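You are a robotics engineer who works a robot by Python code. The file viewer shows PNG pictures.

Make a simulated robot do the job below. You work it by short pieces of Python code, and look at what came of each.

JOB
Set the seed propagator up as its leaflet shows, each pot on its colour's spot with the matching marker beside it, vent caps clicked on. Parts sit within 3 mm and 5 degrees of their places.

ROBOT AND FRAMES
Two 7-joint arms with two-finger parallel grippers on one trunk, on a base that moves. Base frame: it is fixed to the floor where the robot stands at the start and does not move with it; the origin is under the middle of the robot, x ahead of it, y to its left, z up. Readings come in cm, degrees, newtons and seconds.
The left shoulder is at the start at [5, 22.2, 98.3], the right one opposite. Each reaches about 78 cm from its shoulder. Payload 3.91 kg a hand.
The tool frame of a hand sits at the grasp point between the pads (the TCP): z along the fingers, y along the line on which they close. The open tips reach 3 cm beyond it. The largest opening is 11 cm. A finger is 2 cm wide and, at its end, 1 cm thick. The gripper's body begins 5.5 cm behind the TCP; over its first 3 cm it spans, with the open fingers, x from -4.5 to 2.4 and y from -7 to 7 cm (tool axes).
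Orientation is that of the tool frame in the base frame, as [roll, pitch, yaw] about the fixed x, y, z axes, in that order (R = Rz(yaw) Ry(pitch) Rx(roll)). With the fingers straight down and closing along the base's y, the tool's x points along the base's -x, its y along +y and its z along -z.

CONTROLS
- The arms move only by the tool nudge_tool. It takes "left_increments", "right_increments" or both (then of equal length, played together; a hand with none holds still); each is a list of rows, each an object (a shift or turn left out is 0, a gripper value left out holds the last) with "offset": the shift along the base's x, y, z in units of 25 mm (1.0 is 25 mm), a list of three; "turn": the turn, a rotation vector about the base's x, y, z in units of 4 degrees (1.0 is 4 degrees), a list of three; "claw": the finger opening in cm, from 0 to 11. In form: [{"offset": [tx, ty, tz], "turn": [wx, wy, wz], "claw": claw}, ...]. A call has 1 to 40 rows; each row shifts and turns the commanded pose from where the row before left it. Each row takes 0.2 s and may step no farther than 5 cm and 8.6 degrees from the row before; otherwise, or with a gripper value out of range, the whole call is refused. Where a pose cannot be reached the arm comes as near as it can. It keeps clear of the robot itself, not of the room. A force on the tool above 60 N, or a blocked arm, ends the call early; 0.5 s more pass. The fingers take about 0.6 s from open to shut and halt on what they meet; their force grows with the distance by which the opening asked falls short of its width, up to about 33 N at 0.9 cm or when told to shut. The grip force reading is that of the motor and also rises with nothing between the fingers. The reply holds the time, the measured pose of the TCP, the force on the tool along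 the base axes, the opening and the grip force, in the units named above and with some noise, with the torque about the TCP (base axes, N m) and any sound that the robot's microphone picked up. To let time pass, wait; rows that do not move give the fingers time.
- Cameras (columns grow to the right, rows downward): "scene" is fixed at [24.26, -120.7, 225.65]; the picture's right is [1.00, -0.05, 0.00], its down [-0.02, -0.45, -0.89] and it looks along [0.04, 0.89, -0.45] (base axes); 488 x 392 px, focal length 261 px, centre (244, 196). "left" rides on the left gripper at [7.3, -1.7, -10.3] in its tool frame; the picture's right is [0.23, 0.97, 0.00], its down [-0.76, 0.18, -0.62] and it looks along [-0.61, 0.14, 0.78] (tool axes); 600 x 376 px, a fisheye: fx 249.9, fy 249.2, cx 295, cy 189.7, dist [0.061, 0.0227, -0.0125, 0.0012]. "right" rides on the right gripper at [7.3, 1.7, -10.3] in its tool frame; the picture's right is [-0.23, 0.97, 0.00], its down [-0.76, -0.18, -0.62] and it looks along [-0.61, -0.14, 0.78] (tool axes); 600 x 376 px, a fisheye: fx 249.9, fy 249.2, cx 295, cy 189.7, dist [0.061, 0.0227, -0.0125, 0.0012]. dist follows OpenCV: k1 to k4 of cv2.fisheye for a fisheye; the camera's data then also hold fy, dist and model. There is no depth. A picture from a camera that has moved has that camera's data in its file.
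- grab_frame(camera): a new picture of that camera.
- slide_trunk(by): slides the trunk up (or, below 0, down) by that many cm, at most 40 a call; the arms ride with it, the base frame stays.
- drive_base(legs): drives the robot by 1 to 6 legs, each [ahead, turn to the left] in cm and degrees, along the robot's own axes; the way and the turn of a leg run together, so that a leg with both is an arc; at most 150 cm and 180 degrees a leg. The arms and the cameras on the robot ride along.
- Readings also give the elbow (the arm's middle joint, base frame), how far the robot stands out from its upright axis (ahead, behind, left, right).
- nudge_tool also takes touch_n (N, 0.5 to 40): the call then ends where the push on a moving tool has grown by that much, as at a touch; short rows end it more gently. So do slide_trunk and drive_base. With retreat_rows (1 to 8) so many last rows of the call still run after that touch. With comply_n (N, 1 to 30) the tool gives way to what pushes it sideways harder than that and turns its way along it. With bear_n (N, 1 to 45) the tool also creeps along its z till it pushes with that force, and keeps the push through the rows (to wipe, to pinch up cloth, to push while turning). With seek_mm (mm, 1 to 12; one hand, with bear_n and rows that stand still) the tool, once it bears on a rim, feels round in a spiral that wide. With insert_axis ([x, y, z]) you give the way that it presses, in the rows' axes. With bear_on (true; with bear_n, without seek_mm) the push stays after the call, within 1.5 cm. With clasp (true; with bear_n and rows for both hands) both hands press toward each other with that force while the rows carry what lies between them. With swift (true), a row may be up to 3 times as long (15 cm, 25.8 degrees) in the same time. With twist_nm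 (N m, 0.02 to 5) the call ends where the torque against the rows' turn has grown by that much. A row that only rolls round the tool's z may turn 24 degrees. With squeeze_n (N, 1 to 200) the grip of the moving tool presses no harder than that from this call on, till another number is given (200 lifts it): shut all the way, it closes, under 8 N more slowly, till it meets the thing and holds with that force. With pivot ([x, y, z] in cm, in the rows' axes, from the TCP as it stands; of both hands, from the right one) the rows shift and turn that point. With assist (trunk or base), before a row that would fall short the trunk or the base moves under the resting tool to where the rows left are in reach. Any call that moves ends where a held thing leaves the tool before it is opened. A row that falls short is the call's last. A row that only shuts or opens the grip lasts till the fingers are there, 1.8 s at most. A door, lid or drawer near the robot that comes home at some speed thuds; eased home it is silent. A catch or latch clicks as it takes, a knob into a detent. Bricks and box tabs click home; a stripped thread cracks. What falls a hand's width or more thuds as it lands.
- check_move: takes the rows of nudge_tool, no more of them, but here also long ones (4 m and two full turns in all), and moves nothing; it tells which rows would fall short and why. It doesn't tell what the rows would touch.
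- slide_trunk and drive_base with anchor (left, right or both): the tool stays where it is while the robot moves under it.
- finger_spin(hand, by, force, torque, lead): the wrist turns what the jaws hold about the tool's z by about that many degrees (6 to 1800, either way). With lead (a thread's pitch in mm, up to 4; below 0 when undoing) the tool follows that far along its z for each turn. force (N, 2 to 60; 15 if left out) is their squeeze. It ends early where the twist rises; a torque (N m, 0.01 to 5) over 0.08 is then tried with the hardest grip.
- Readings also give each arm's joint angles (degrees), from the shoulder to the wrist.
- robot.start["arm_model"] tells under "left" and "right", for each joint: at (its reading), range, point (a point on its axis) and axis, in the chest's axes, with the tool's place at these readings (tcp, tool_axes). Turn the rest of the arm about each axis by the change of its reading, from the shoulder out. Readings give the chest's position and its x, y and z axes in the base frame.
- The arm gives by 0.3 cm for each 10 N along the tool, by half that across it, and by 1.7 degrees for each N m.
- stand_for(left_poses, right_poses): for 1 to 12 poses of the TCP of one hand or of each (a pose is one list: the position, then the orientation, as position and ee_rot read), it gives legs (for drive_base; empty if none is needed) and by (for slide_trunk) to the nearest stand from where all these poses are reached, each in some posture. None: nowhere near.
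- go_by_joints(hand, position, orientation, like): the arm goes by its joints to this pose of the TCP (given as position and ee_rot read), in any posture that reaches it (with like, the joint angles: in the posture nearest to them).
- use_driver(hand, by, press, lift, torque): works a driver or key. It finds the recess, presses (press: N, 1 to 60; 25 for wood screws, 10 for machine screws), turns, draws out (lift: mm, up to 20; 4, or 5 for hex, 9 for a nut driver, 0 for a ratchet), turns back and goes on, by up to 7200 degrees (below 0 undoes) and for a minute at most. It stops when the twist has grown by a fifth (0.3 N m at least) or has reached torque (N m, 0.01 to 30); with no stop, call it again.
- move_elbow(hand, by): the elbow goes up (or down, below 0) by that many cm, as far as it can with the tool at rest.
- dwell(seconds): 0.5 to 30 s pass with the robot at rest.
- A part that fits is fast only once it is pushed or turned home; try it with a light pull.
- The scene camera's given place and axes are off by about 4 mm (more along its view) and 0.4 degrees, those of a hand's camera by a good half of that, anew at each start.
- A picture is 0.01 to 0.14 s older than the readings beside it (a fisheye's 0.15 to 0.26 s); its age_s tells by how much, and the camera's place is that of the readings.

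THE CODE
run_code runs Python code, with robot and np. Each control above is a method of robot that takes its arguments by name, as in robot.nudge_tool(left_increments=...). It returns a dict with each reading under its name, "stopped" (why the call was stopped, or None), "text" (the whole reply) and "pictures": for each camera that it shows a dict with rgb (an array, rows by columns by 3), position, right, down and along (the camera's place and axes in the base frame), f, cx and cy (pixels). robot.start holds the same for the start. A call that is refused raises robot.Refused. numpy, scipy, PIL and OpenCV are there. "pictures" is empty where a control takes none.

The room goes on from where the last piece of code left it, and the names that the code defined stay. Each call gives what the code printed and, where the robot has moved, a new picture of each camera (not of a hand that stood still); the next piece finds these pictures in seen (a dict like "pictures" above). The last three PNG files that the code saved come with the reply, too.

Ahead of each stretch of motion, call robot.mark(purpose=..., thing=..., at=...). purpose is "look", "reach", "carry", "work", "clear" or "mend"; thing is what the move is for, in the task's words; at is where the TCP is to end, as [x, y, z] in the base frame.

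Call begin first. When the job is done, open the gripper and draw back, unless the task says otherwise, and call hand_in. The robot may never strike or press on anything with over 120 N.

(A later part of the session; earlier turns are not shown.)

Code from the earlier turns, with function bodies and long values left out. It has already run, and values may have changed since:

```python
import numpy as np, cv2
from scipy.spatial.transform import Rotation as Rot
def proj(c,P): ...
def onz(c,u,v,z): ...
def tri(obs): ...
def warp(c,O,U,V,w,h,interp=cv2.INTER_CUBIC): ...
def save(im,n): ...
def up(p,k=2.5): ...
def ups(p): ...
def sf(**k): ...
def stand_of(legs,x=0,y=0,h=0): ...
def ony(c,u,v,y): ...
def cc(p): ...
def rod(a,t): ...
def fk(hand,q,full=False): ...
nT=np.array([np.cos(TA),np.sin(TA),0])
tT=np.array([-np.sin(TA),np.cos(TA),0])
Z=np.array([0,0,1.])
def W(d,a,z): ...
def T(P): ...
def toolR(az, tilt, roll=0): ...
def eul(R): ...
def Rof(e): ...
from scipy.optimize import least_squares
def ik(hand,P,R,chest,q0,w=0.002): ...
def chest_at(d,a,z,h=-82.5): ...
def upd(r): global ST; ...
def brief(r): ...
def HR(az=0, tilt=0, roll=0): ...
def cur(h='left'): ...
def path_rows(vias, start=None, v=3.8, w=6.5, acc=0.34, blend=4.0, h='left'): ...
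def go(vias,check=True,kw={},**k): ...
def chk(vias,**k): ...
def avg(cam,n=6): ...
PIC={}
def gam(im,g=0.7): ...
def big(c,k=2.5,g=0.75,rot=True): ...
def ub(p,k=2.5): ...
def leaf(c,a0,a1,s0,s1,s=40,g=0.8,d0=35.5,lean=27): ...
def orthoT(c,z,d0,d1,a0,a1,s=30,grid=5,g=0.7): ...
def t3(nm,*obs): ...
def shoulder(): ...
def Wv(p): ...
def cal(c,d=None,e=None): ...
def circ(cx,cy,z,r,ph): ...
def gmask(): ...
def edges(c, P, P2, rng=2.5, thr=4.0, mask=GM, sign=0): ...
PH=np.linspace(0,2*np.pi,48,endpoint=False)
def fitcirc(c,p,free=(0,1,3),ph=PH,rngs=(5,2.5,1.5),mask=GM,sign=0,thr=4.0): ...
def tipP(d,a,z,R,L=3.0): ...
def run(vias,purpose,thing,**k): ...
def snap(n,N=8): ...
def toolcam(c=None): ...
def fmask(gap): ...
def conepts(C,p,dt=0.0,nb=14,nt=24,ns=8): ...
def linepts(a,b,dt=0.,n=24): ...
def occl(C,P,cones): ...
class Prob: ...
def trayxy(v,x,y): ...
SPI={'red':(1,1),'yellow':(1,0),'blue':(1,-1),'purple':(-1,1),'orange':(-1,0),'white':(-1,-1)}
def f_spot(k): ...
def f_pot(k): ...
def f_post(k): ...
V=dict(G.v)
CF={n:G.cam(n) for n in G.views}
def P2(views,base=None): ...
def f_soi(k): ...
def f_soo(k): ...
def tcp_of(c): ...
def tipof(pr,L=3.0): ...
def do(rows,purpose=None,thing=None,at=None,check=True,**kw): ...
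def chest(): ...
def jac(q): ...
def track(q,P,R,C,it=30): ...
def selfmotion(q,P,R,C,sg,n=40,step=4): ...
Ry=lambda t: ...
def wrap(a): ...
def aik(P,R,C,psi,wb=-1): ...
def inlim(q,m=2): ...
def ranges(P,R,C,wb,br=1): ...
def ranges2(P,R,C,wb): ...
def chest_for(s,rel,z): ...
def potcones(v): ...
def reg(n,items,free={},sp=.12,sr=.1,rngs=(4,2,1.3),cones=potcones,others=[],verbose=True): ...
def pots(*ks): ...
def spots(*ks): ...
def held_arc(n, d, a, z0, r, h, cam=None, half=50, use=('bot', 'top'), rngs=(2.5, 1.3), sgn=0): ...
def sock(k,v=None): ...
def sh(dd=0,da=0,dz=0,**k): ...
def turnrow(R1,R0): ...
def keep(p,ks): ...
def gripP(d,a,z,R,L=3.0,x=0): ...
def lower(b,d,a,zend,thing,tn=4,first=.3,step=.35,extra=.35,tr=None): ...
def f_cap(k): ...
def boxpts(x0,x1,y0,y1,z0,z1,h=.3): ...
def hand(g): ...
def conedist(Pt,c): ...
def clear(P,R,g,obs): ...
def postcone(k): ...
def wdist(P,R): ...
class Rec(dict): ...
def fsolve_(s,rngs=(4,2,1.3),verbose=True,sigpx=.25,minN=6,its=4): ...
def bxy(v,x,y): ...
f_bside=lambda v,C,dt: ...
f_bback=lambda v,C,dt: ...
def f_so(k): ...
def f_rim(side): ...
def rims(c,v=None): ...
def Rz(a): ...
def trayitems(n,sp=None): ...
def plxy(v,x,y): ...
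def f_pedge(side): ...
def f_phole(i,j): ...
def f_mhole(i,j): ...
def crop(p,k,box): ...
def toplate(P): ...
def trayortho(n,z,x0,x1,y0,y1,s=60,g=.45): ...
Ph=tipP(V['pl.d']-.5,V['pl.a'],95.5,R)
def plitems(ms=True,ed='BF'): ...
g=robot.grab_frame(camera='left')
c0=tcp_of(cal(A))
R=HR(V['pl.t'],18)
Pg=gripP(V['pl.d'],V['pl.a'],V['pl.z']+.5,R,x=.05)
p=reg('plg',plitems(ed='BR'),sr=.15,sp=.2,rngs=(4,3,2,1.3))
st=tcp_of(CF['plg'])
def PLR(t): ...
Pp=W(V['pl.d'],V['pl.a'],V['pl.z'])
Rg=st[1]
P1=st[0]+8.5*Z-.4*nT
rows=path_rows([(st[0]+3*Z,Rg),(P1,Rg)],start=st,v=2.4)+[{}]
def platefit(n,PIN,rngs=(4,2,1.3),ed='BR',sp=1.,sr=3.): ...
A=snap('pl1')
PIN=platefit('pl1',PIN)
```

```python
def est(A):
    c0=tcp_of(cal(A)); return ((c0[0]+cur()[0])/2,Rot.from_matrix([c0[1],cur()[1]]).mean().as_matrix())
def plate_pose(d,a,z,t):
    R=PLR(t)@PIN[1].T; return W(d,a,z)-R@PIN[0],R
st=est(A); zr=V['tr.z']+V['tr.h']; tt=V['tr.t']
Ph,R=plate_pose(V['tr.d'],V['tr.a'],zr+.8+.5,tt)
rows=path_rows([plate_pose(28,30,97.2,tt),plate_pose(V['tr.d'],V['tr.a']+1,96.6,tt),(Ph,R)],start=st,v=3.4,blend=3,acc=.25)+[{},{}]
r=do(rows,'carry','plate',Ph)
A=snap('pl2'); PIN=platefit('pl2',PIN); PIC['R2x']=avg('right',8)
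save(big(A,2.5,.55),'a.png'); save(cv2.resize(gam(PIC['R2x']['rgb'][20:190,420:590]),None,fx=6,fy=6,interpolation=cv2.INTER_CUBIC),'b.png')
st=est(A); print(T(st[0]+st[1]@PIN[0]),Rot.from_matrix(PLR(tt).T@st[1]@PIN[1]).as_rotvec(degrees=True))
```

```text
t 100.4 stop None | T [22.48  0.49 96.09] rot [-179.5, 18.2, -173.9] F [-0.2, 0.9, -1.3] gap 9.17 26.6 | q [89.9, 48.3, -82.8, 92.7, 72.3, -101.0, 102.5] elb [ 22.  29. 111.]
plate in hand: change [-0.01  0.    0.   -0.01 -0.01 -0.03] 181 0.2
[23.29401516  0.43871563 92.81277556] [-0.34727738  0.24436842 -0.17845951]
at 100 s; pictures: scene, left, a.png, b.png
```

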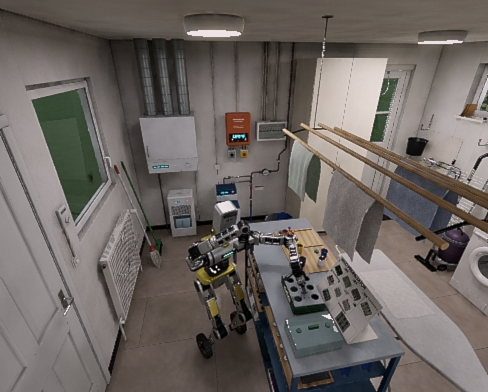

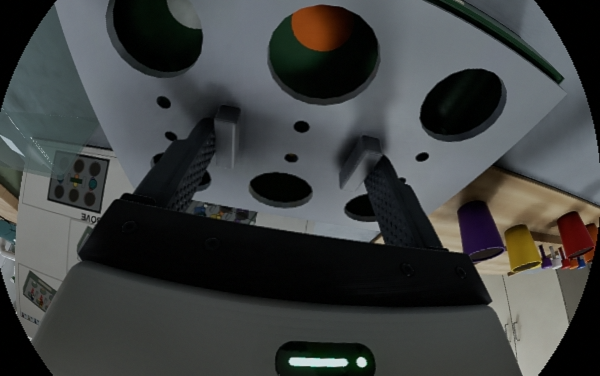

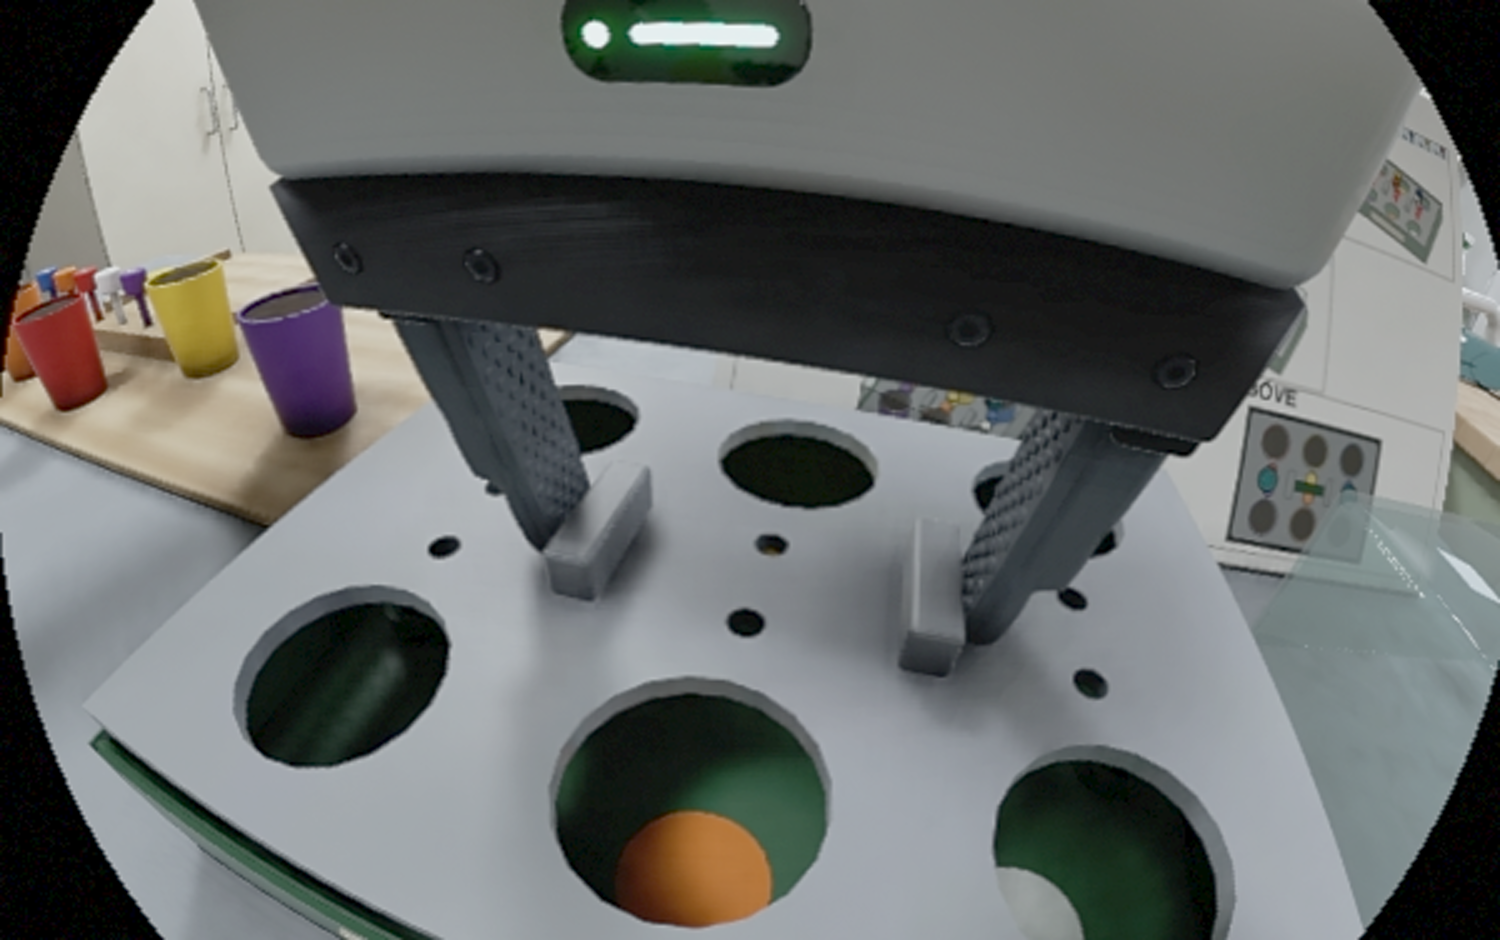

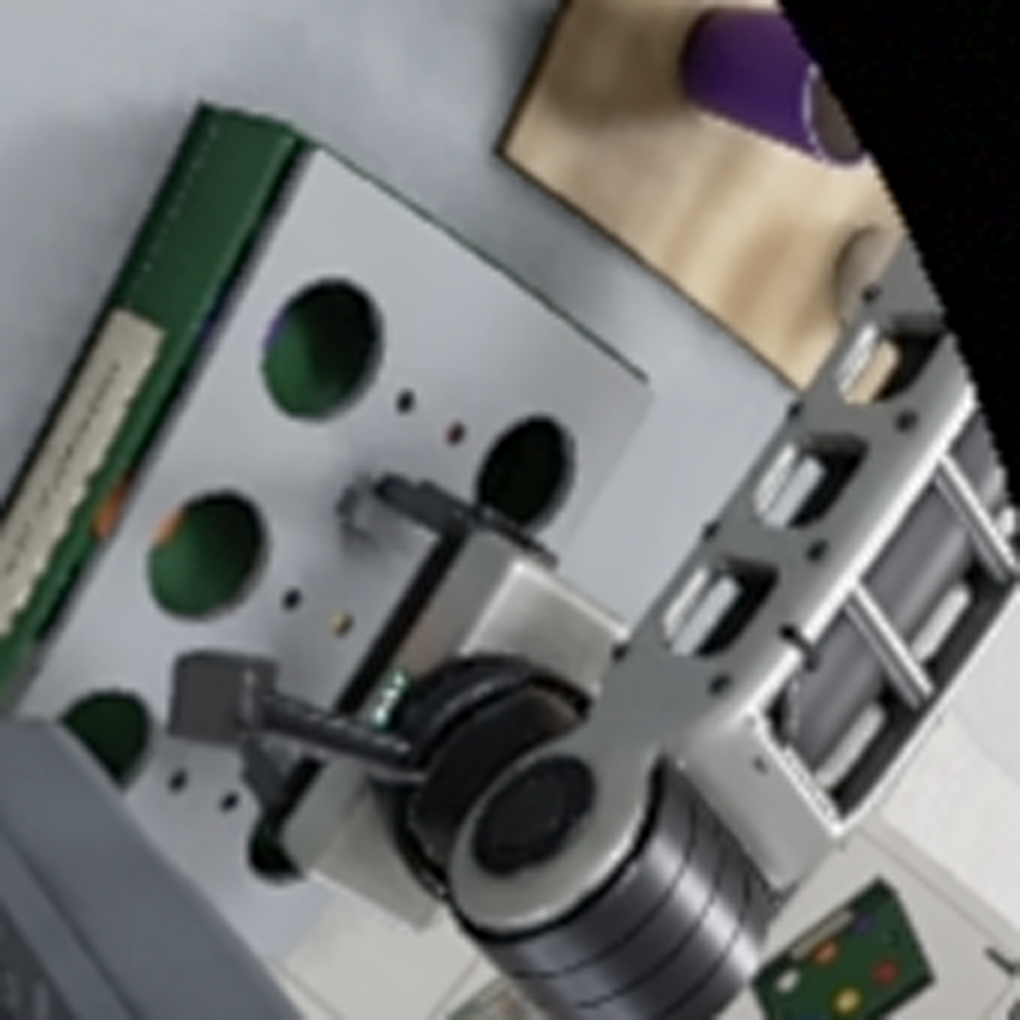

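```python
def platemask(n):
    c=cal(toolcam(PIC[n])); tf=lambda M:M@PIN[1].T+PIN[0]; k=4
    m=np.ones((376*k,600*k),np.uint8); u=np.linspace(-1,1,40);X,Y=9.55,13.55
    for z in(0,-.5):
        B=np.vstack([np.stack([X+0*u,Y*u,z+0*u],1),np.stack([-X*u,Y+0*u,z+0*u],1),np.stack([-X+0*u,-Y*u,z+0*u],1),np.stack([X*u,-Y+0*u,z+0*u],1)])
        cv2.fillPoly(m,[np.round((proj(c,tf(B))+.5)*k).astype(np.int32)],0)
    for i in(1,-1):
        for j in(1,0,-1):
            h=[]
            for z in(0,-.52):
                a=np.zeros_like(m); cv2.fillPoly(a,[np.round((proj(c,tf(np.stack([i*5.6+2.48*np.cos(PH),j*8+2.48*np.sin(PH),z+0*PH],1)))+.5)*k).astype(np.int32)],1); h.append(a)
            m|=h[0]&h[1]
    m=cv2.erode(m,np.ones((13,13),np.uint8))[k//2::k,k//2::k]
    return m&fmask(PIC[n]['gap'])
def reg2(n,items,mask=None,free={},sp=.08,sr=.12,rngs=(3,2,1.3),cones=potcones,verbose=True):
    p=Prob(); p.view(n,sp=sp,sr=sr); p.cones=cones
    if mask is not None: p.views[n]=(None,mask)
    for k,x in V.items():
        if k.split('.')[0] not in PIC and not k.startswith('cal'): p.par(k,x,0)
    for k,(x,sg) in free.items(): p.par(k,V[k] if x is None else x,sg)
    for it in items: p.add(n,it[0],it[1],**(it[2] if len(it)>2 else {}))
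    p.solve(rngs,verbose=verbose); CF[n]=p.cam(n)
    print('view adj',np.round([p.v[f'{n}.{i}'] for i in range(6)],2),'sd',np.round([p.sd[f'{n}.{i}'] for i in range(6)],2)); p.show(); return p
def f_spotd(k): return lambda v,C,dt: circ(*trayxy(v,SPI[k][0]*v['sp.x'],SPI[k][1]*v['sp.y']),v['tr.z'],v['sp.r'],PH+dt)
f_frim=lambda v,C,dt: linepts([*trayxy(v,-9.88,2),zr-.1],[*trayxy(v,-9.88,13.4),zr-.1],dt)
def platepos(n):
    st=tcp_of(CF[n]); b=T(st[0]+st[1]@PIN[0]); rv=Rot.from_matrix(PLR(V['tr.t']).T@st[1]@PIN[1]).as_rotvec(degrees=True)
    print('plate - tray',np.round(b-[V['tr.d'],V['tr.a'],V['tr.z']+2.9],3),'rot',np.round(rv,2)); return st
M=platemask('pl2')
for its in ([('so',f_spotd('orange'),dict(thr=6)),('sw',f_spotd('white'),dict(thr=6))],
            [('so',f_spotd('orange'),dict(thr=6)),('sw',f_spotd('white'),dict(thr=6))]+pots('purple','red'),
            [('so',f_spotd('orange'),dict(thr=6)),('sw',f_spotd('white'),dict(thr=6)),('frim',f_frim)]+pots('purple','red')):
    p=reg2('pl2',its,M); st=platepos('pl2')
save(p.draw('pl2',3),'a.png')
```

```text
pl2/so 23 0.11; pl2/sw 13 0.12
view adj [ 0.05 -0.06 -0.1   0.04 -0.   -0.1 ] sd [0.03 0.03 0.03 0.1  0.11 0.09]

plate - tray [-0.048 -0.01   2.341] rot [-0.35  0.3  -0.23]
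pl2/so 23 0.14; pl2/sw 13 0.14; pl2/purple 40 0.12; pl2/red 42 0.27
view adj [ 0.05 -0.06 -0.09  0.04 -0.01 -0.08] sd [0.03 0.01 0.03 0.03 0.09 0.03]

plate - tray [-0.052 -0.004  2.348] rot [-0.35  0.29 -0.2 ]
pl2/so 23 0.17; pl2/sw 13 0.14; pl2/frim 8 0.89; pl2/purple 40 0.12; pl2/red 42 0.26
view adj [ 0.04 -0.05 -0.08  0.02 -0.03 -0.09] sd [0.02 0.01 0.03 0.03 0.09 0.03]

plate - tray [-0.062 -0.004  2.358] rot [-0.37  0.27 -0.21]
at 100 s; pictures: a.png
```

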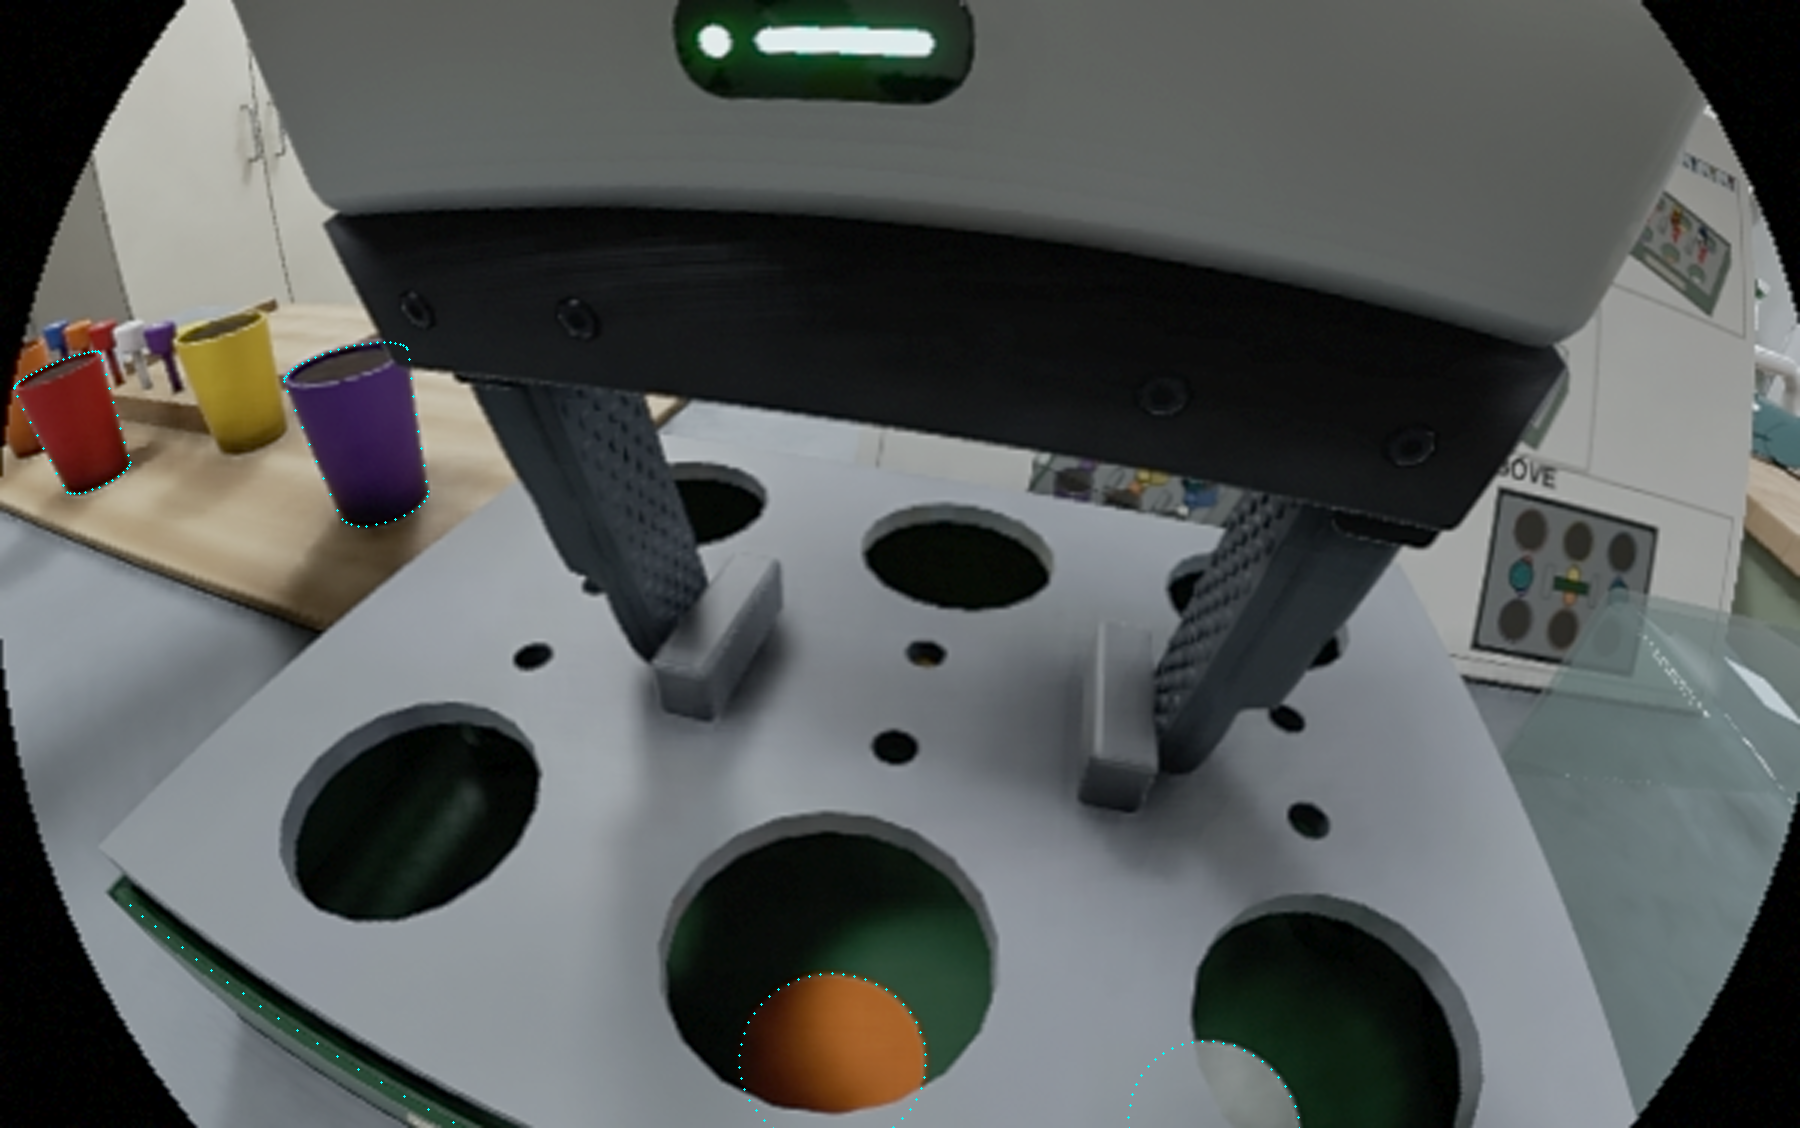

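```python
zp=V['tr.z']+2.9
P1,R1_=plate_pose(V['tr.d'],V['tr.a'],zp+2.1,V['tr.t'])
r0={'offset':[float(x) for x in (P1-st[0])/2.5],'turn':turnrow(R1_,st[1])}
rows=[r0]+[sh(dz=-.3)]*8
r=do(rows,'carry','plate',P1-2.1*Z,touch_n=5); print(r['left_ft_torque'])
A=snap('pl3'); PIN=platefit('pl3',PIN); M=platemask('pl3')
p=reg2('pl3',[('so',f_spotd('orange'),dict(thr=6)),('sw',f_spotd('white'),dict(thr=6))]+pots('purple','red')+rims(A),M); st=platepos('pl3')
save(p.draw('pl3',2.5),'a.png')
```

```text
t 102.9 stop stopped in row 9 (left hand): the force on the tool changed by as much as was asked; the commanded pose now lies on the row's line, as far along as the tool got | T [22.56  0.39 94.15] rot [-179.8, 18.4, -173.5] F [0.4, 0.2, 0.3] gap 9.17 26.1 | q [87.5, 48.1, -83.5, 92.6, 70.6, -99.3, 103.5] elb [ 23.  28. 110.]
["stopped in row 9 (left hand): the force on the tool changed by as much as was asked; the commanded pose now lies on the row's line, as far along as the tool got"]
[-0.02, 0.14, 0.02]
plate in hand: change [-0.    0.    0.   -0.02 -0.02 -0.02] 188 0.2
pl3/so 27 0.08; pl3/sw 18 0.13; pl3/purple 38 0.11; pl3/red 35 0.26; pl3/rimL 17 0.22; pl3/rimR 16 0.28
view adj [-0.02  0.01  0.11 -0.02 -0.04  0.02] sd [0.02 0.01 0.01 0.02 0.06 0.02]

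plate - tray [ 0.015 -0.017  0.254] rot [ 0.04 -0.07  0.26]
at 103 s; pictures: scene, left, a.png
```

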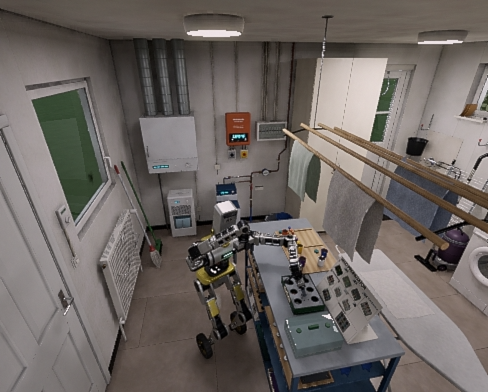

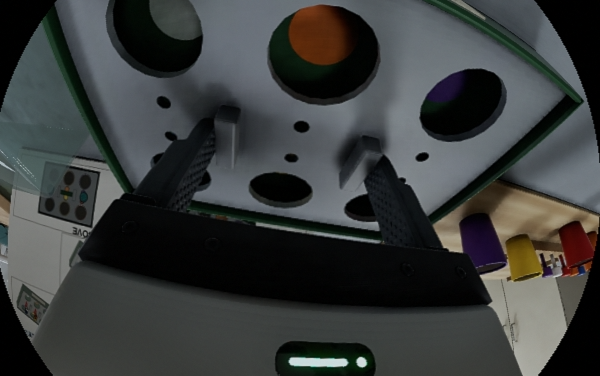

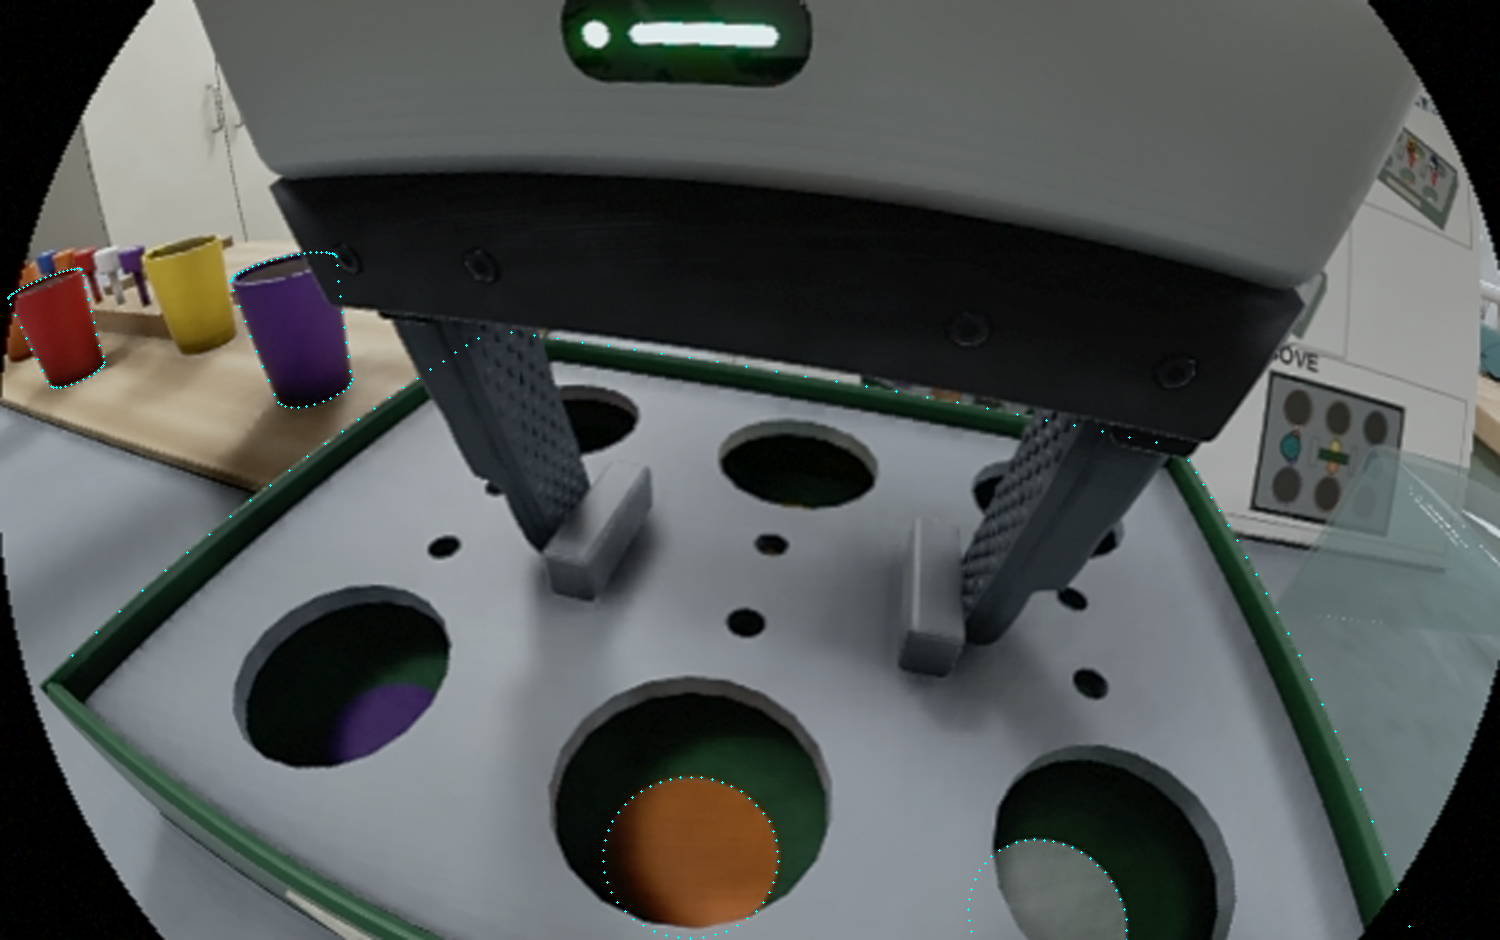

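```python
MK=['yellow','purple','white','red','orange','blue']
a1=CF['b1'];a2=CF['p2h'];a3=CF['p2g'];a4=CF['p1h']
for nm,obs in [('ytop',[(a1,(451,382)),(a2,(420,829)),(a3,(236,831))]),('yfoot',[(a1,(481,455)),(a2,(478,878))]),('ptop',[(a1,(371,370)),(a2,(265,832)),(a4,(526,393))]),('pfoot',[(a1,(408,439)),(a2,(341,880)),(a4,(555,467))]),('btop',[(a1,(167,339)),(a4,(243,347))])]:
    P,e=tri([(c,*ub(q)) for c,q in obs]); print(nm,np.round(T(P),2),np.round(e,2))
def pin(c,P,size,px=500,g=.6):
    f=np.array(P)-c['position']; D=np.linalg.norm(f); f/=D; rt=np.cross(f,Z); rt/=np.linalg.norm(rt); dn=np.cross(f,rt); s=size/px
    return gam(warp(c,np.array(P)-rt*size/2-dn*size/2,rt*s,dn*s,px,px),g)
save(np.vstack([np.hstack([pin(CF[n],W(39.2,a,91),9) for n,a in(('b1',48),('p1h',57),('p1g',69))]),np.hstack([pin(CF[n],W(39.2,a,91),9) for n,a in(('p2h',50),('F1',55),('pl2',58))])]),'a.png')
save(np.hstack([pin(CF['R1'],W(40,-6,92.3),9,700),pin(CF['B1'],W(39.5,-24,91.5),10,700)]),'b.png')
```

```text
ytop [38.8  47.63 93.26] [0.07 0.05 0.06]
yfoot [38.57 47.58 88.82] [0.06 0.06]
ptop [38.73 52.15 93.26] [0.05 0.05 0.07]
pfoot [38.68 52.2  88.68] [0.04 0.02 0.03]
btop [39.35 71.5  92.52] [0.04 0.04]
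at 103 s; pictures: a.png, b.png
```

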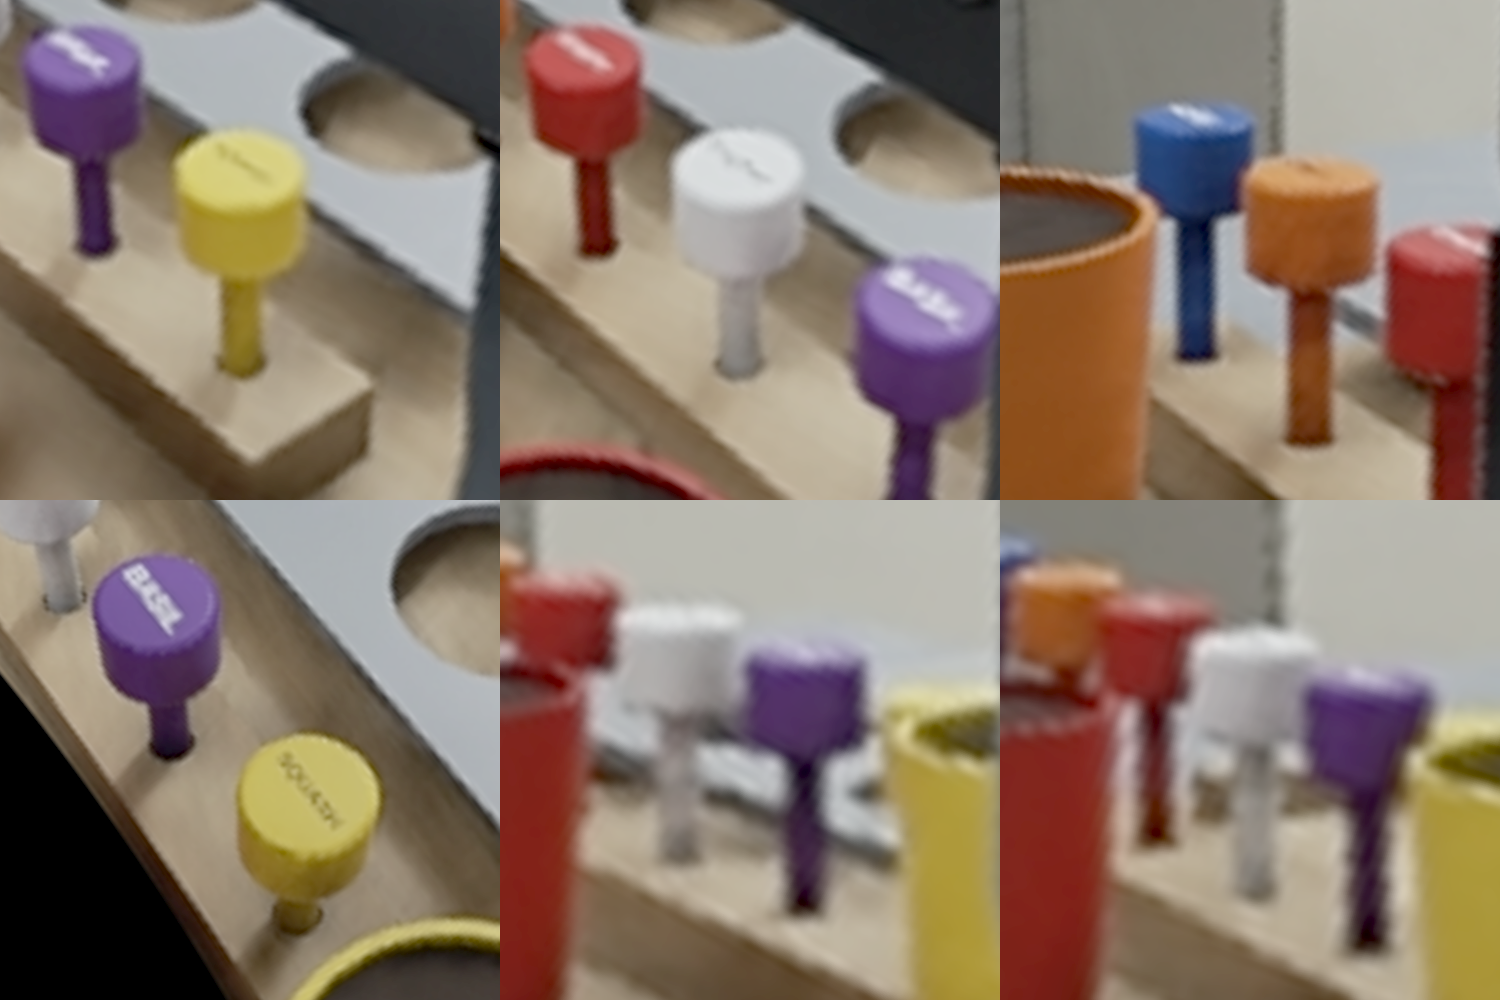

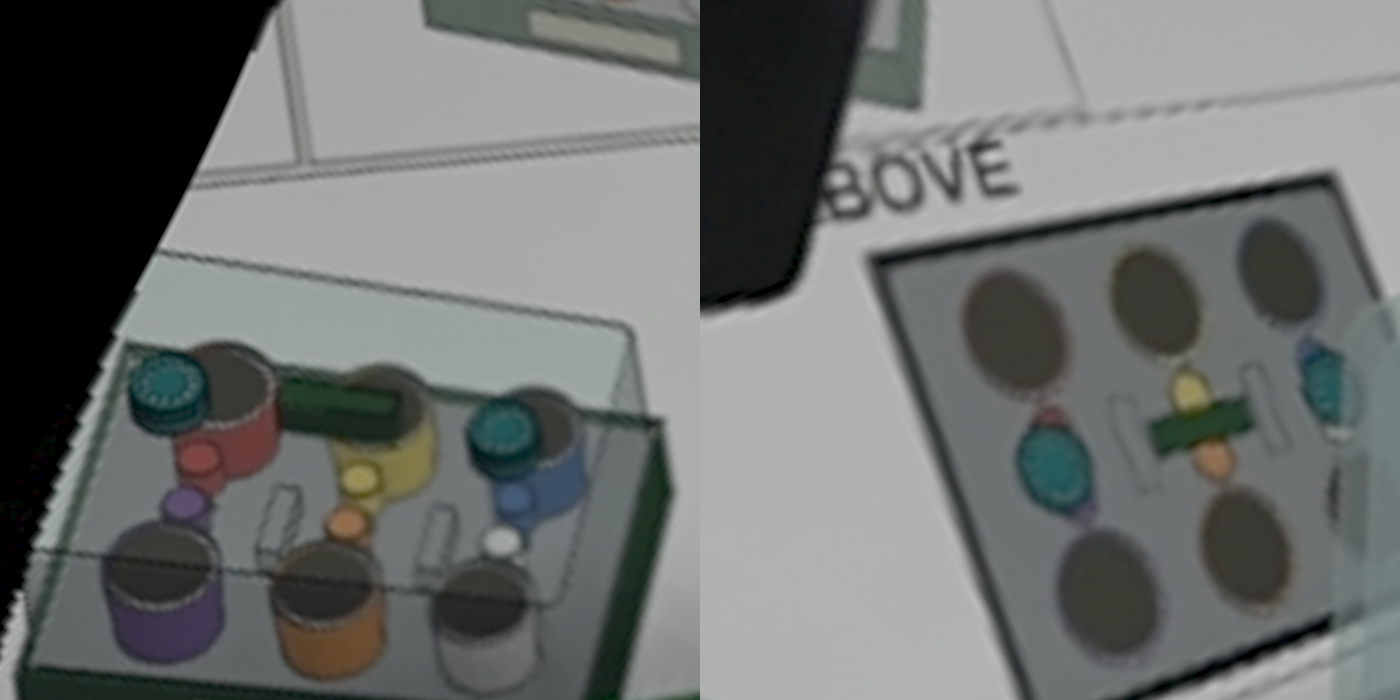

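```python
for i,k in enumerate(MK): V['m'+k+'.d']=38.75; V['m'+k+'.a']=47.63+4.55*i
V.update({'mk.z1':93.26,'mk.hh':1.7,'mk.r':1.1,'mk.sr':.36,'rk.z':88.75})
def f_head(k): return lambda v,C,dt: conepts(C,(v['m'+k+'.d'],v['m'+k+'.a'],v['mk.z1']-v['mk.hh'],v['mk.r'],v['mk.z1'],v['mk.r']+1e-4),dt,10,14,4)
def stempts(C,d,a,z0,z1,r,dt,n=6): return conepts(C,(d,a,z0,r,z1,r+1e-5),dt,1,1,n)[2:]
def f_stem(k): return lambda v,C,dt: stempts(C,v['m'+k+'.d'],v['m'+k+'.a'],89.1,90.3,v['mk.sr'],dt)
RACK=list(MK)
def mkcones(v): return {'m'+k:(v['m'+k+'.d'],v['m'+k+'.a'],v['mk.z1']-v['mk.hh'],v['mk.r'],v['mk.z1'],v['mk.r']) for k in RACK}
def allcones(v): return {**potcones(v),**mkcones(v)}
vs=['b1','p1h','p2h','p2g','p1g','tray1','F1']
S=P2(vs); S.cones=allcones; S.absent=lambda view,k: k=='yellow' and view in('b1','p1h','tray1')
fr=[f'm{k}.{s}' for k in MK for s in 'da']+['mk.z1','mk.hh','mk.r','mk.sr']
for k in fr: S.par(k,V[k])
for v in vs:
    for k in MK: S.add(v,'m'+k,f_head(k)); S.add(v,'m'+k+':s',f_stem(k))
S.solve((2.5,2,1.3,1.2),verbose=False); S.show(); keep(S,fr)
save(S.draw('b1',6,(380,160,560,260)),'a.png'); save(S.draw('p2h',6,(400,0,590,80)),'b.png')
S2=P2(['p2h','p2g','pl2','pl3','p1g']); S2.cones=allcones
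S2.par('yellow.d',V['yellow.d']);S2.par('yellow.a',V['yellow.a'])
for v in S2.views: S2.add(v,'yellow',f_pot('yellow'))
S2.solve((1.5,1.2,1.2)); S2.show(); keep(S2,['yellow.d','yellow.a']); save(S2.draw('p2h',4,(280,0,460,100)),'c.png')
```

```text
myellow.d=38.73(0.00), myellow.a=47.72(0.01), mpurple.d=38.72(0.01), mpurple.a=52.22(0.01), mwhite.d=38.71(0.01), mwhite.a=56.75(0.01), mred.d=38.69(0.01), mred.a=61.21(0.02), morange.d=38.65(0.01), morange.a=65.68(0.03), mblue.d=38.68(0.01), mblue.a=70.25(0.03), mk.z1=93.22(0.01), mk.hh=1.55(0.01), mk.r=1.07(0.00), mk.sr=0.37(0.00)
p2h/yellow 13 0.46; p2g/yellow 13 0.65; pl2/yellow 53 0.26; pl3/yellow 52 0.22
yellow.d=37.49(0.01), yellow.a=42.38(0.01)
at 103 s; pictures: a.png, b.png, c.png
```

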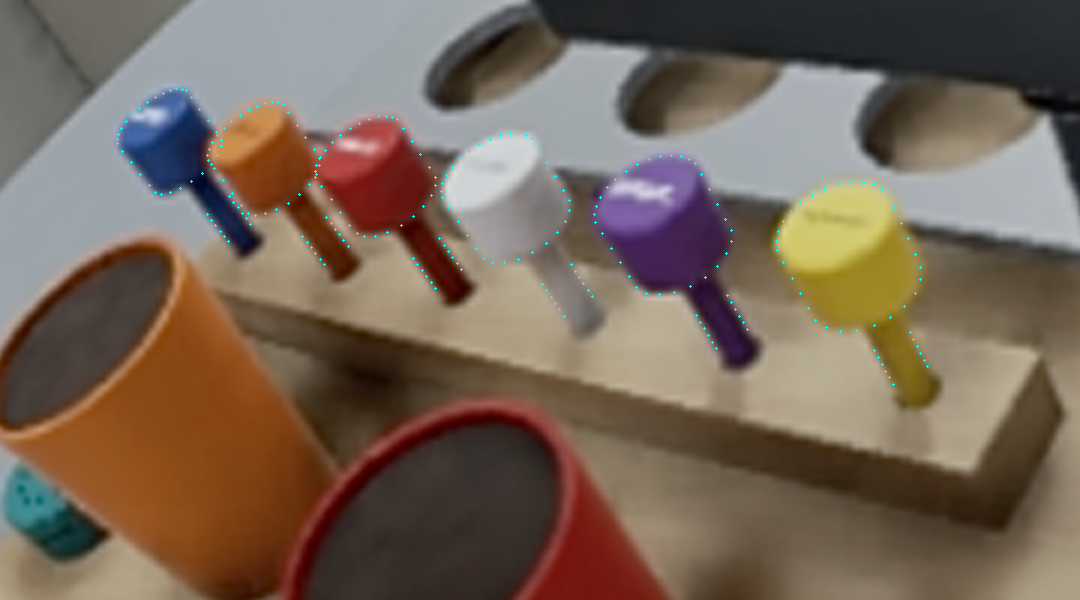

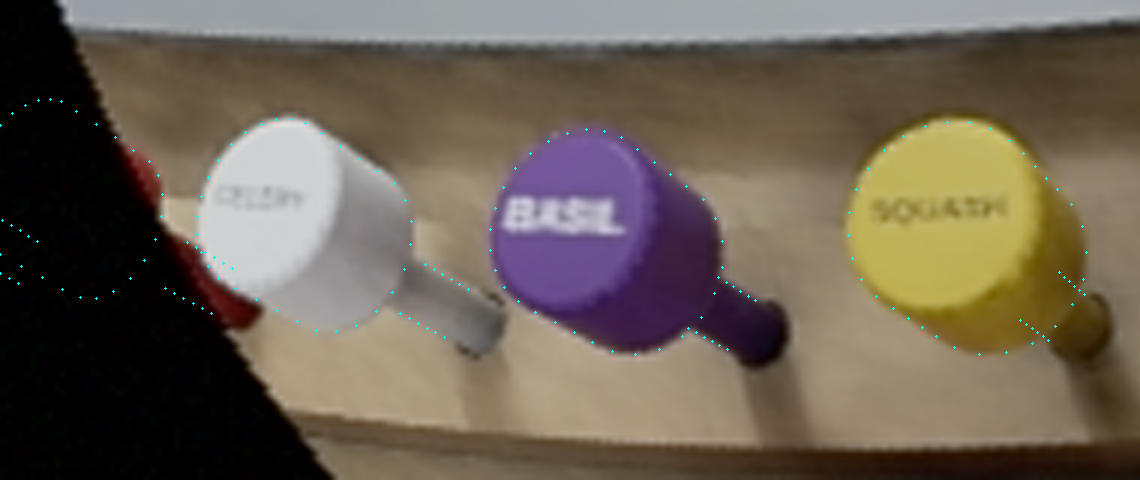

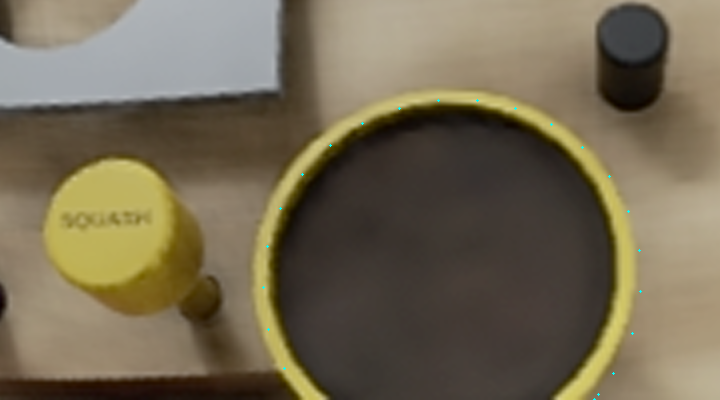

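```python
V['yellow.d'],V['yellow.a']=37.5,42.53
st=est(PIC['pl3']); tp=tipof(st)
R=HR(-90,0); Ph=tipP(V['myellow.d'],V['myellow.a'],95.2,R)
Rm=HR(-45,9)
rows=path_rows([(tipP(tp[0],tp[1],96,st[1]),st[1],10.3),(tipP(30,22,98.5,Rm),Rm,3.1),(Ph+2.5*Z-1.5*tT,R),(Ph,R)],start=st,blend=3)+[{}]
if 'every row' in robot.check_move(left_increments=rows)['text']:
    r=do([{'claw':10.3}],'clear','plate',st[0])
r=do(rows,'reach','yellow marker',Ph)
def rackitems(): return [('m'+k,f_head(k)) for k in RACK]
A=snap('my1'); p=reg2('my1',rackitems()+pots('red','purple','orange'),cones=allcones); save(p.draw('my1'),'a.png')
print(tipof(tcp_of(CF['my1'])),eul(tcp_of(CF['my1'])[1]))
```

```text
t 103.7 stop None | T [22.5   0.53 94.12] rot [-179.8, 18.4, -173.5] F [-0.2, -0.4, 0.5] gap 10.27 0.1 | q [87.5, 48.1, -83.5, 92.5, 70.5, -99.3, 103.4] elb [ 23.  28. 110.]
t 107.8 stop None | T [38.82 47.89 98.18] rot [-179.9, 0.1, 97.4] F [0.0, -0.6, 0.5] gap 3.07 0.0 | q [81.2, 116.9, -74.2, 84.9, 93.5, -98.3, -59.0] elb [ 13.  61. 113.]
my1/myellow 27 0.25; my1/mpurple 31 0.22; my1/mwhite 11 1.05; my1/red 53 0.34
view adj [ 0.07 -0.01  0.2  -0.18 -0.01 -0.02] sd [0.03 0.03 0.02 0.09 0.09 0.06]

[38.78026363 47.72213715 95.23664469] [-179.81360486730213, 0.3001668088522441, 97.46619418558438]
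at 108 s; pictures: scene, left, a.png
```

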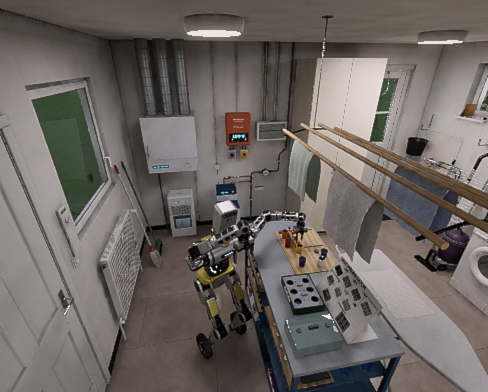

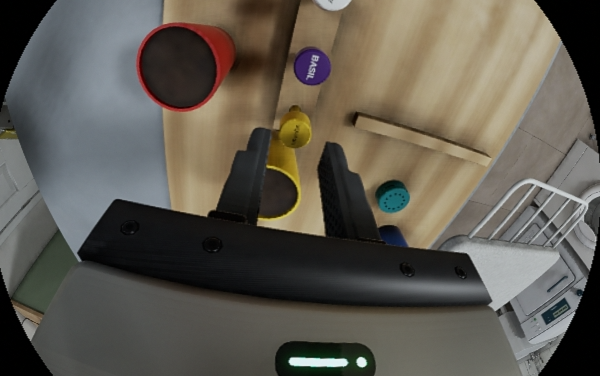

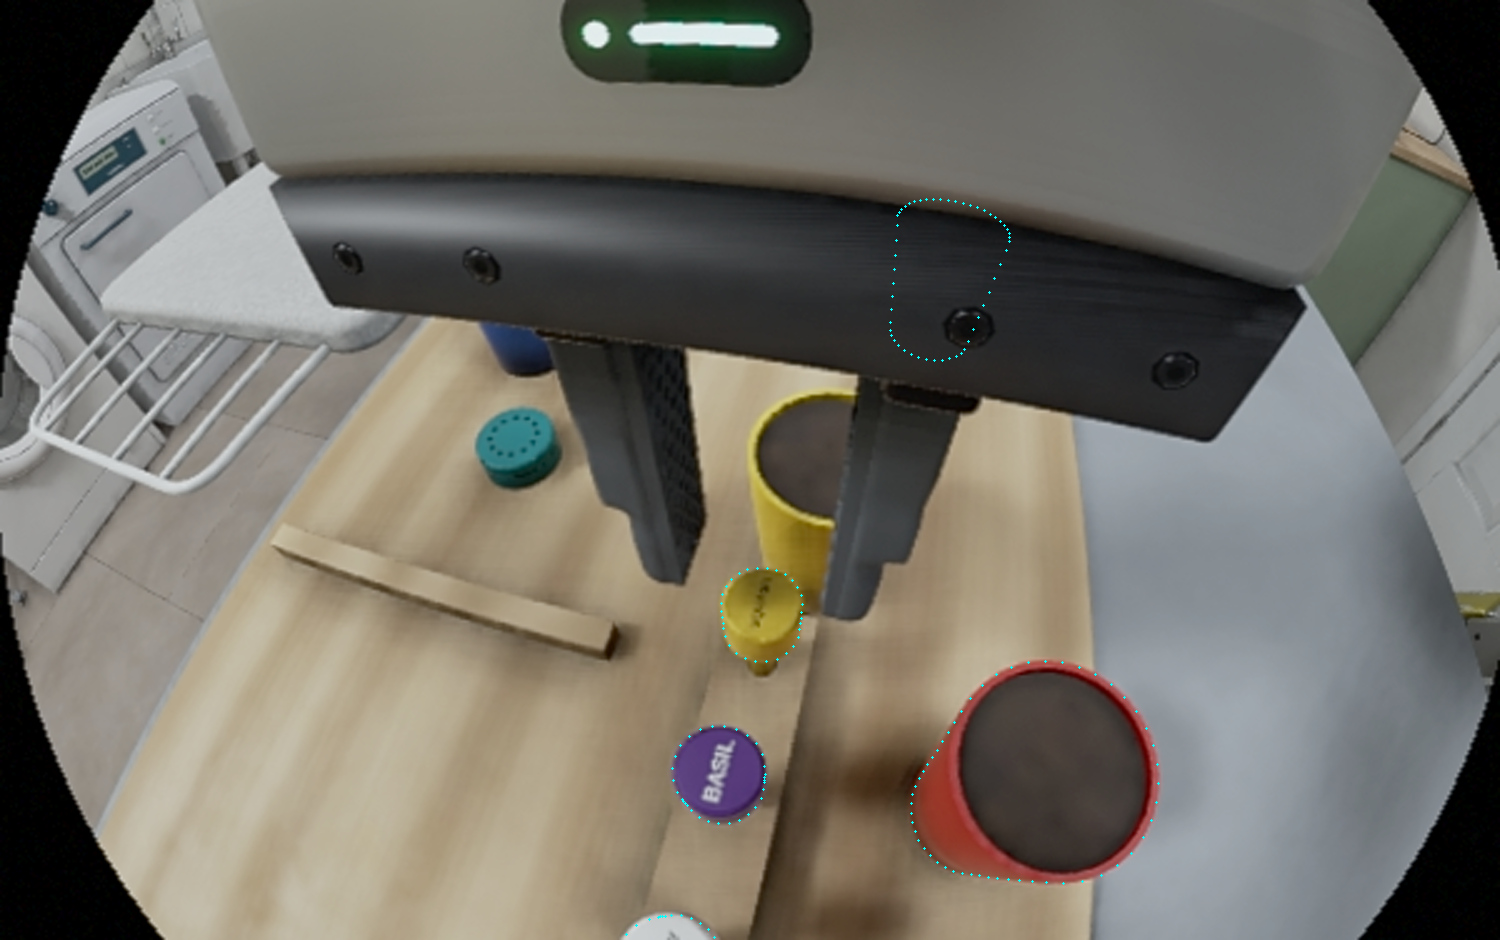

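```python
def mhole(k,v=None): return plxy(v or V,SPI[k][0]*1.4,SPI[k][1]*8.0)
def grab_marker(k,n,az):
    st=tcp_of(CF[n]); R=HR(az,0); Pg=gripP(V['m'+k+'.d'],V['m'+k+'.a'],V['mk.z1']-1.35,R)
    rows=path_rows([(Pg+1.8*Z,R),(Pg,R)],start=st,v=1.6,w=5,acc=.5,blend=1)+[{},{'claw':0.0}]
    r=do(rows,'reach',k+' marker',Pg,squeeze_n=15); return Pg,R
V.update({'pl.d':V['tr.d'],'pl.a':V['tr.a'],'pl.t':V['tr.t']+.2,'pl.z':V['tr.z']+3.05})
Pg,R=grab_marker('yellow','my1',-90)
A=snap('my2'); p=reg2('my2',[('mpurple',f_head('purple')),('myellow',f_head('yellow'))]+pots('red')+[('cap1',f_cap('cap1'))],cones=allcones); 
st=tcp_of(CF['my2']); print(tipof(st),eul(st[1])); save(p.draw('my2',4,(200,40,400,240)),'a.png')
```

```text
t 109.6 stop None | T [38.81 47.69 94.98] rot [179.6, -0.2, 97.2] F [-0.5, -1.0, 0.7] gap 2.1 9.6 | q [81.3, 117.8, -80.5, 86.8, 93.4, -91.8, -58.3] elb [ 13.  61. 113.]
my2/mpurple 32 0.39; my2/myellow 12 0.53; my2/red 48 0.29; my2/cap1 28 0.16
view adj [ 0.11  0.02  0.01 -0.13 -0.06  0.06] sd [0.01 0.02 0.02 0.08 0.05 0.04]

[38.77507065 47.72531358 91.93576391] [179.53640707301352, -0.14729520694180523, 97.50604001170068]
at 110 s; pictures: scene, left, a.png
```

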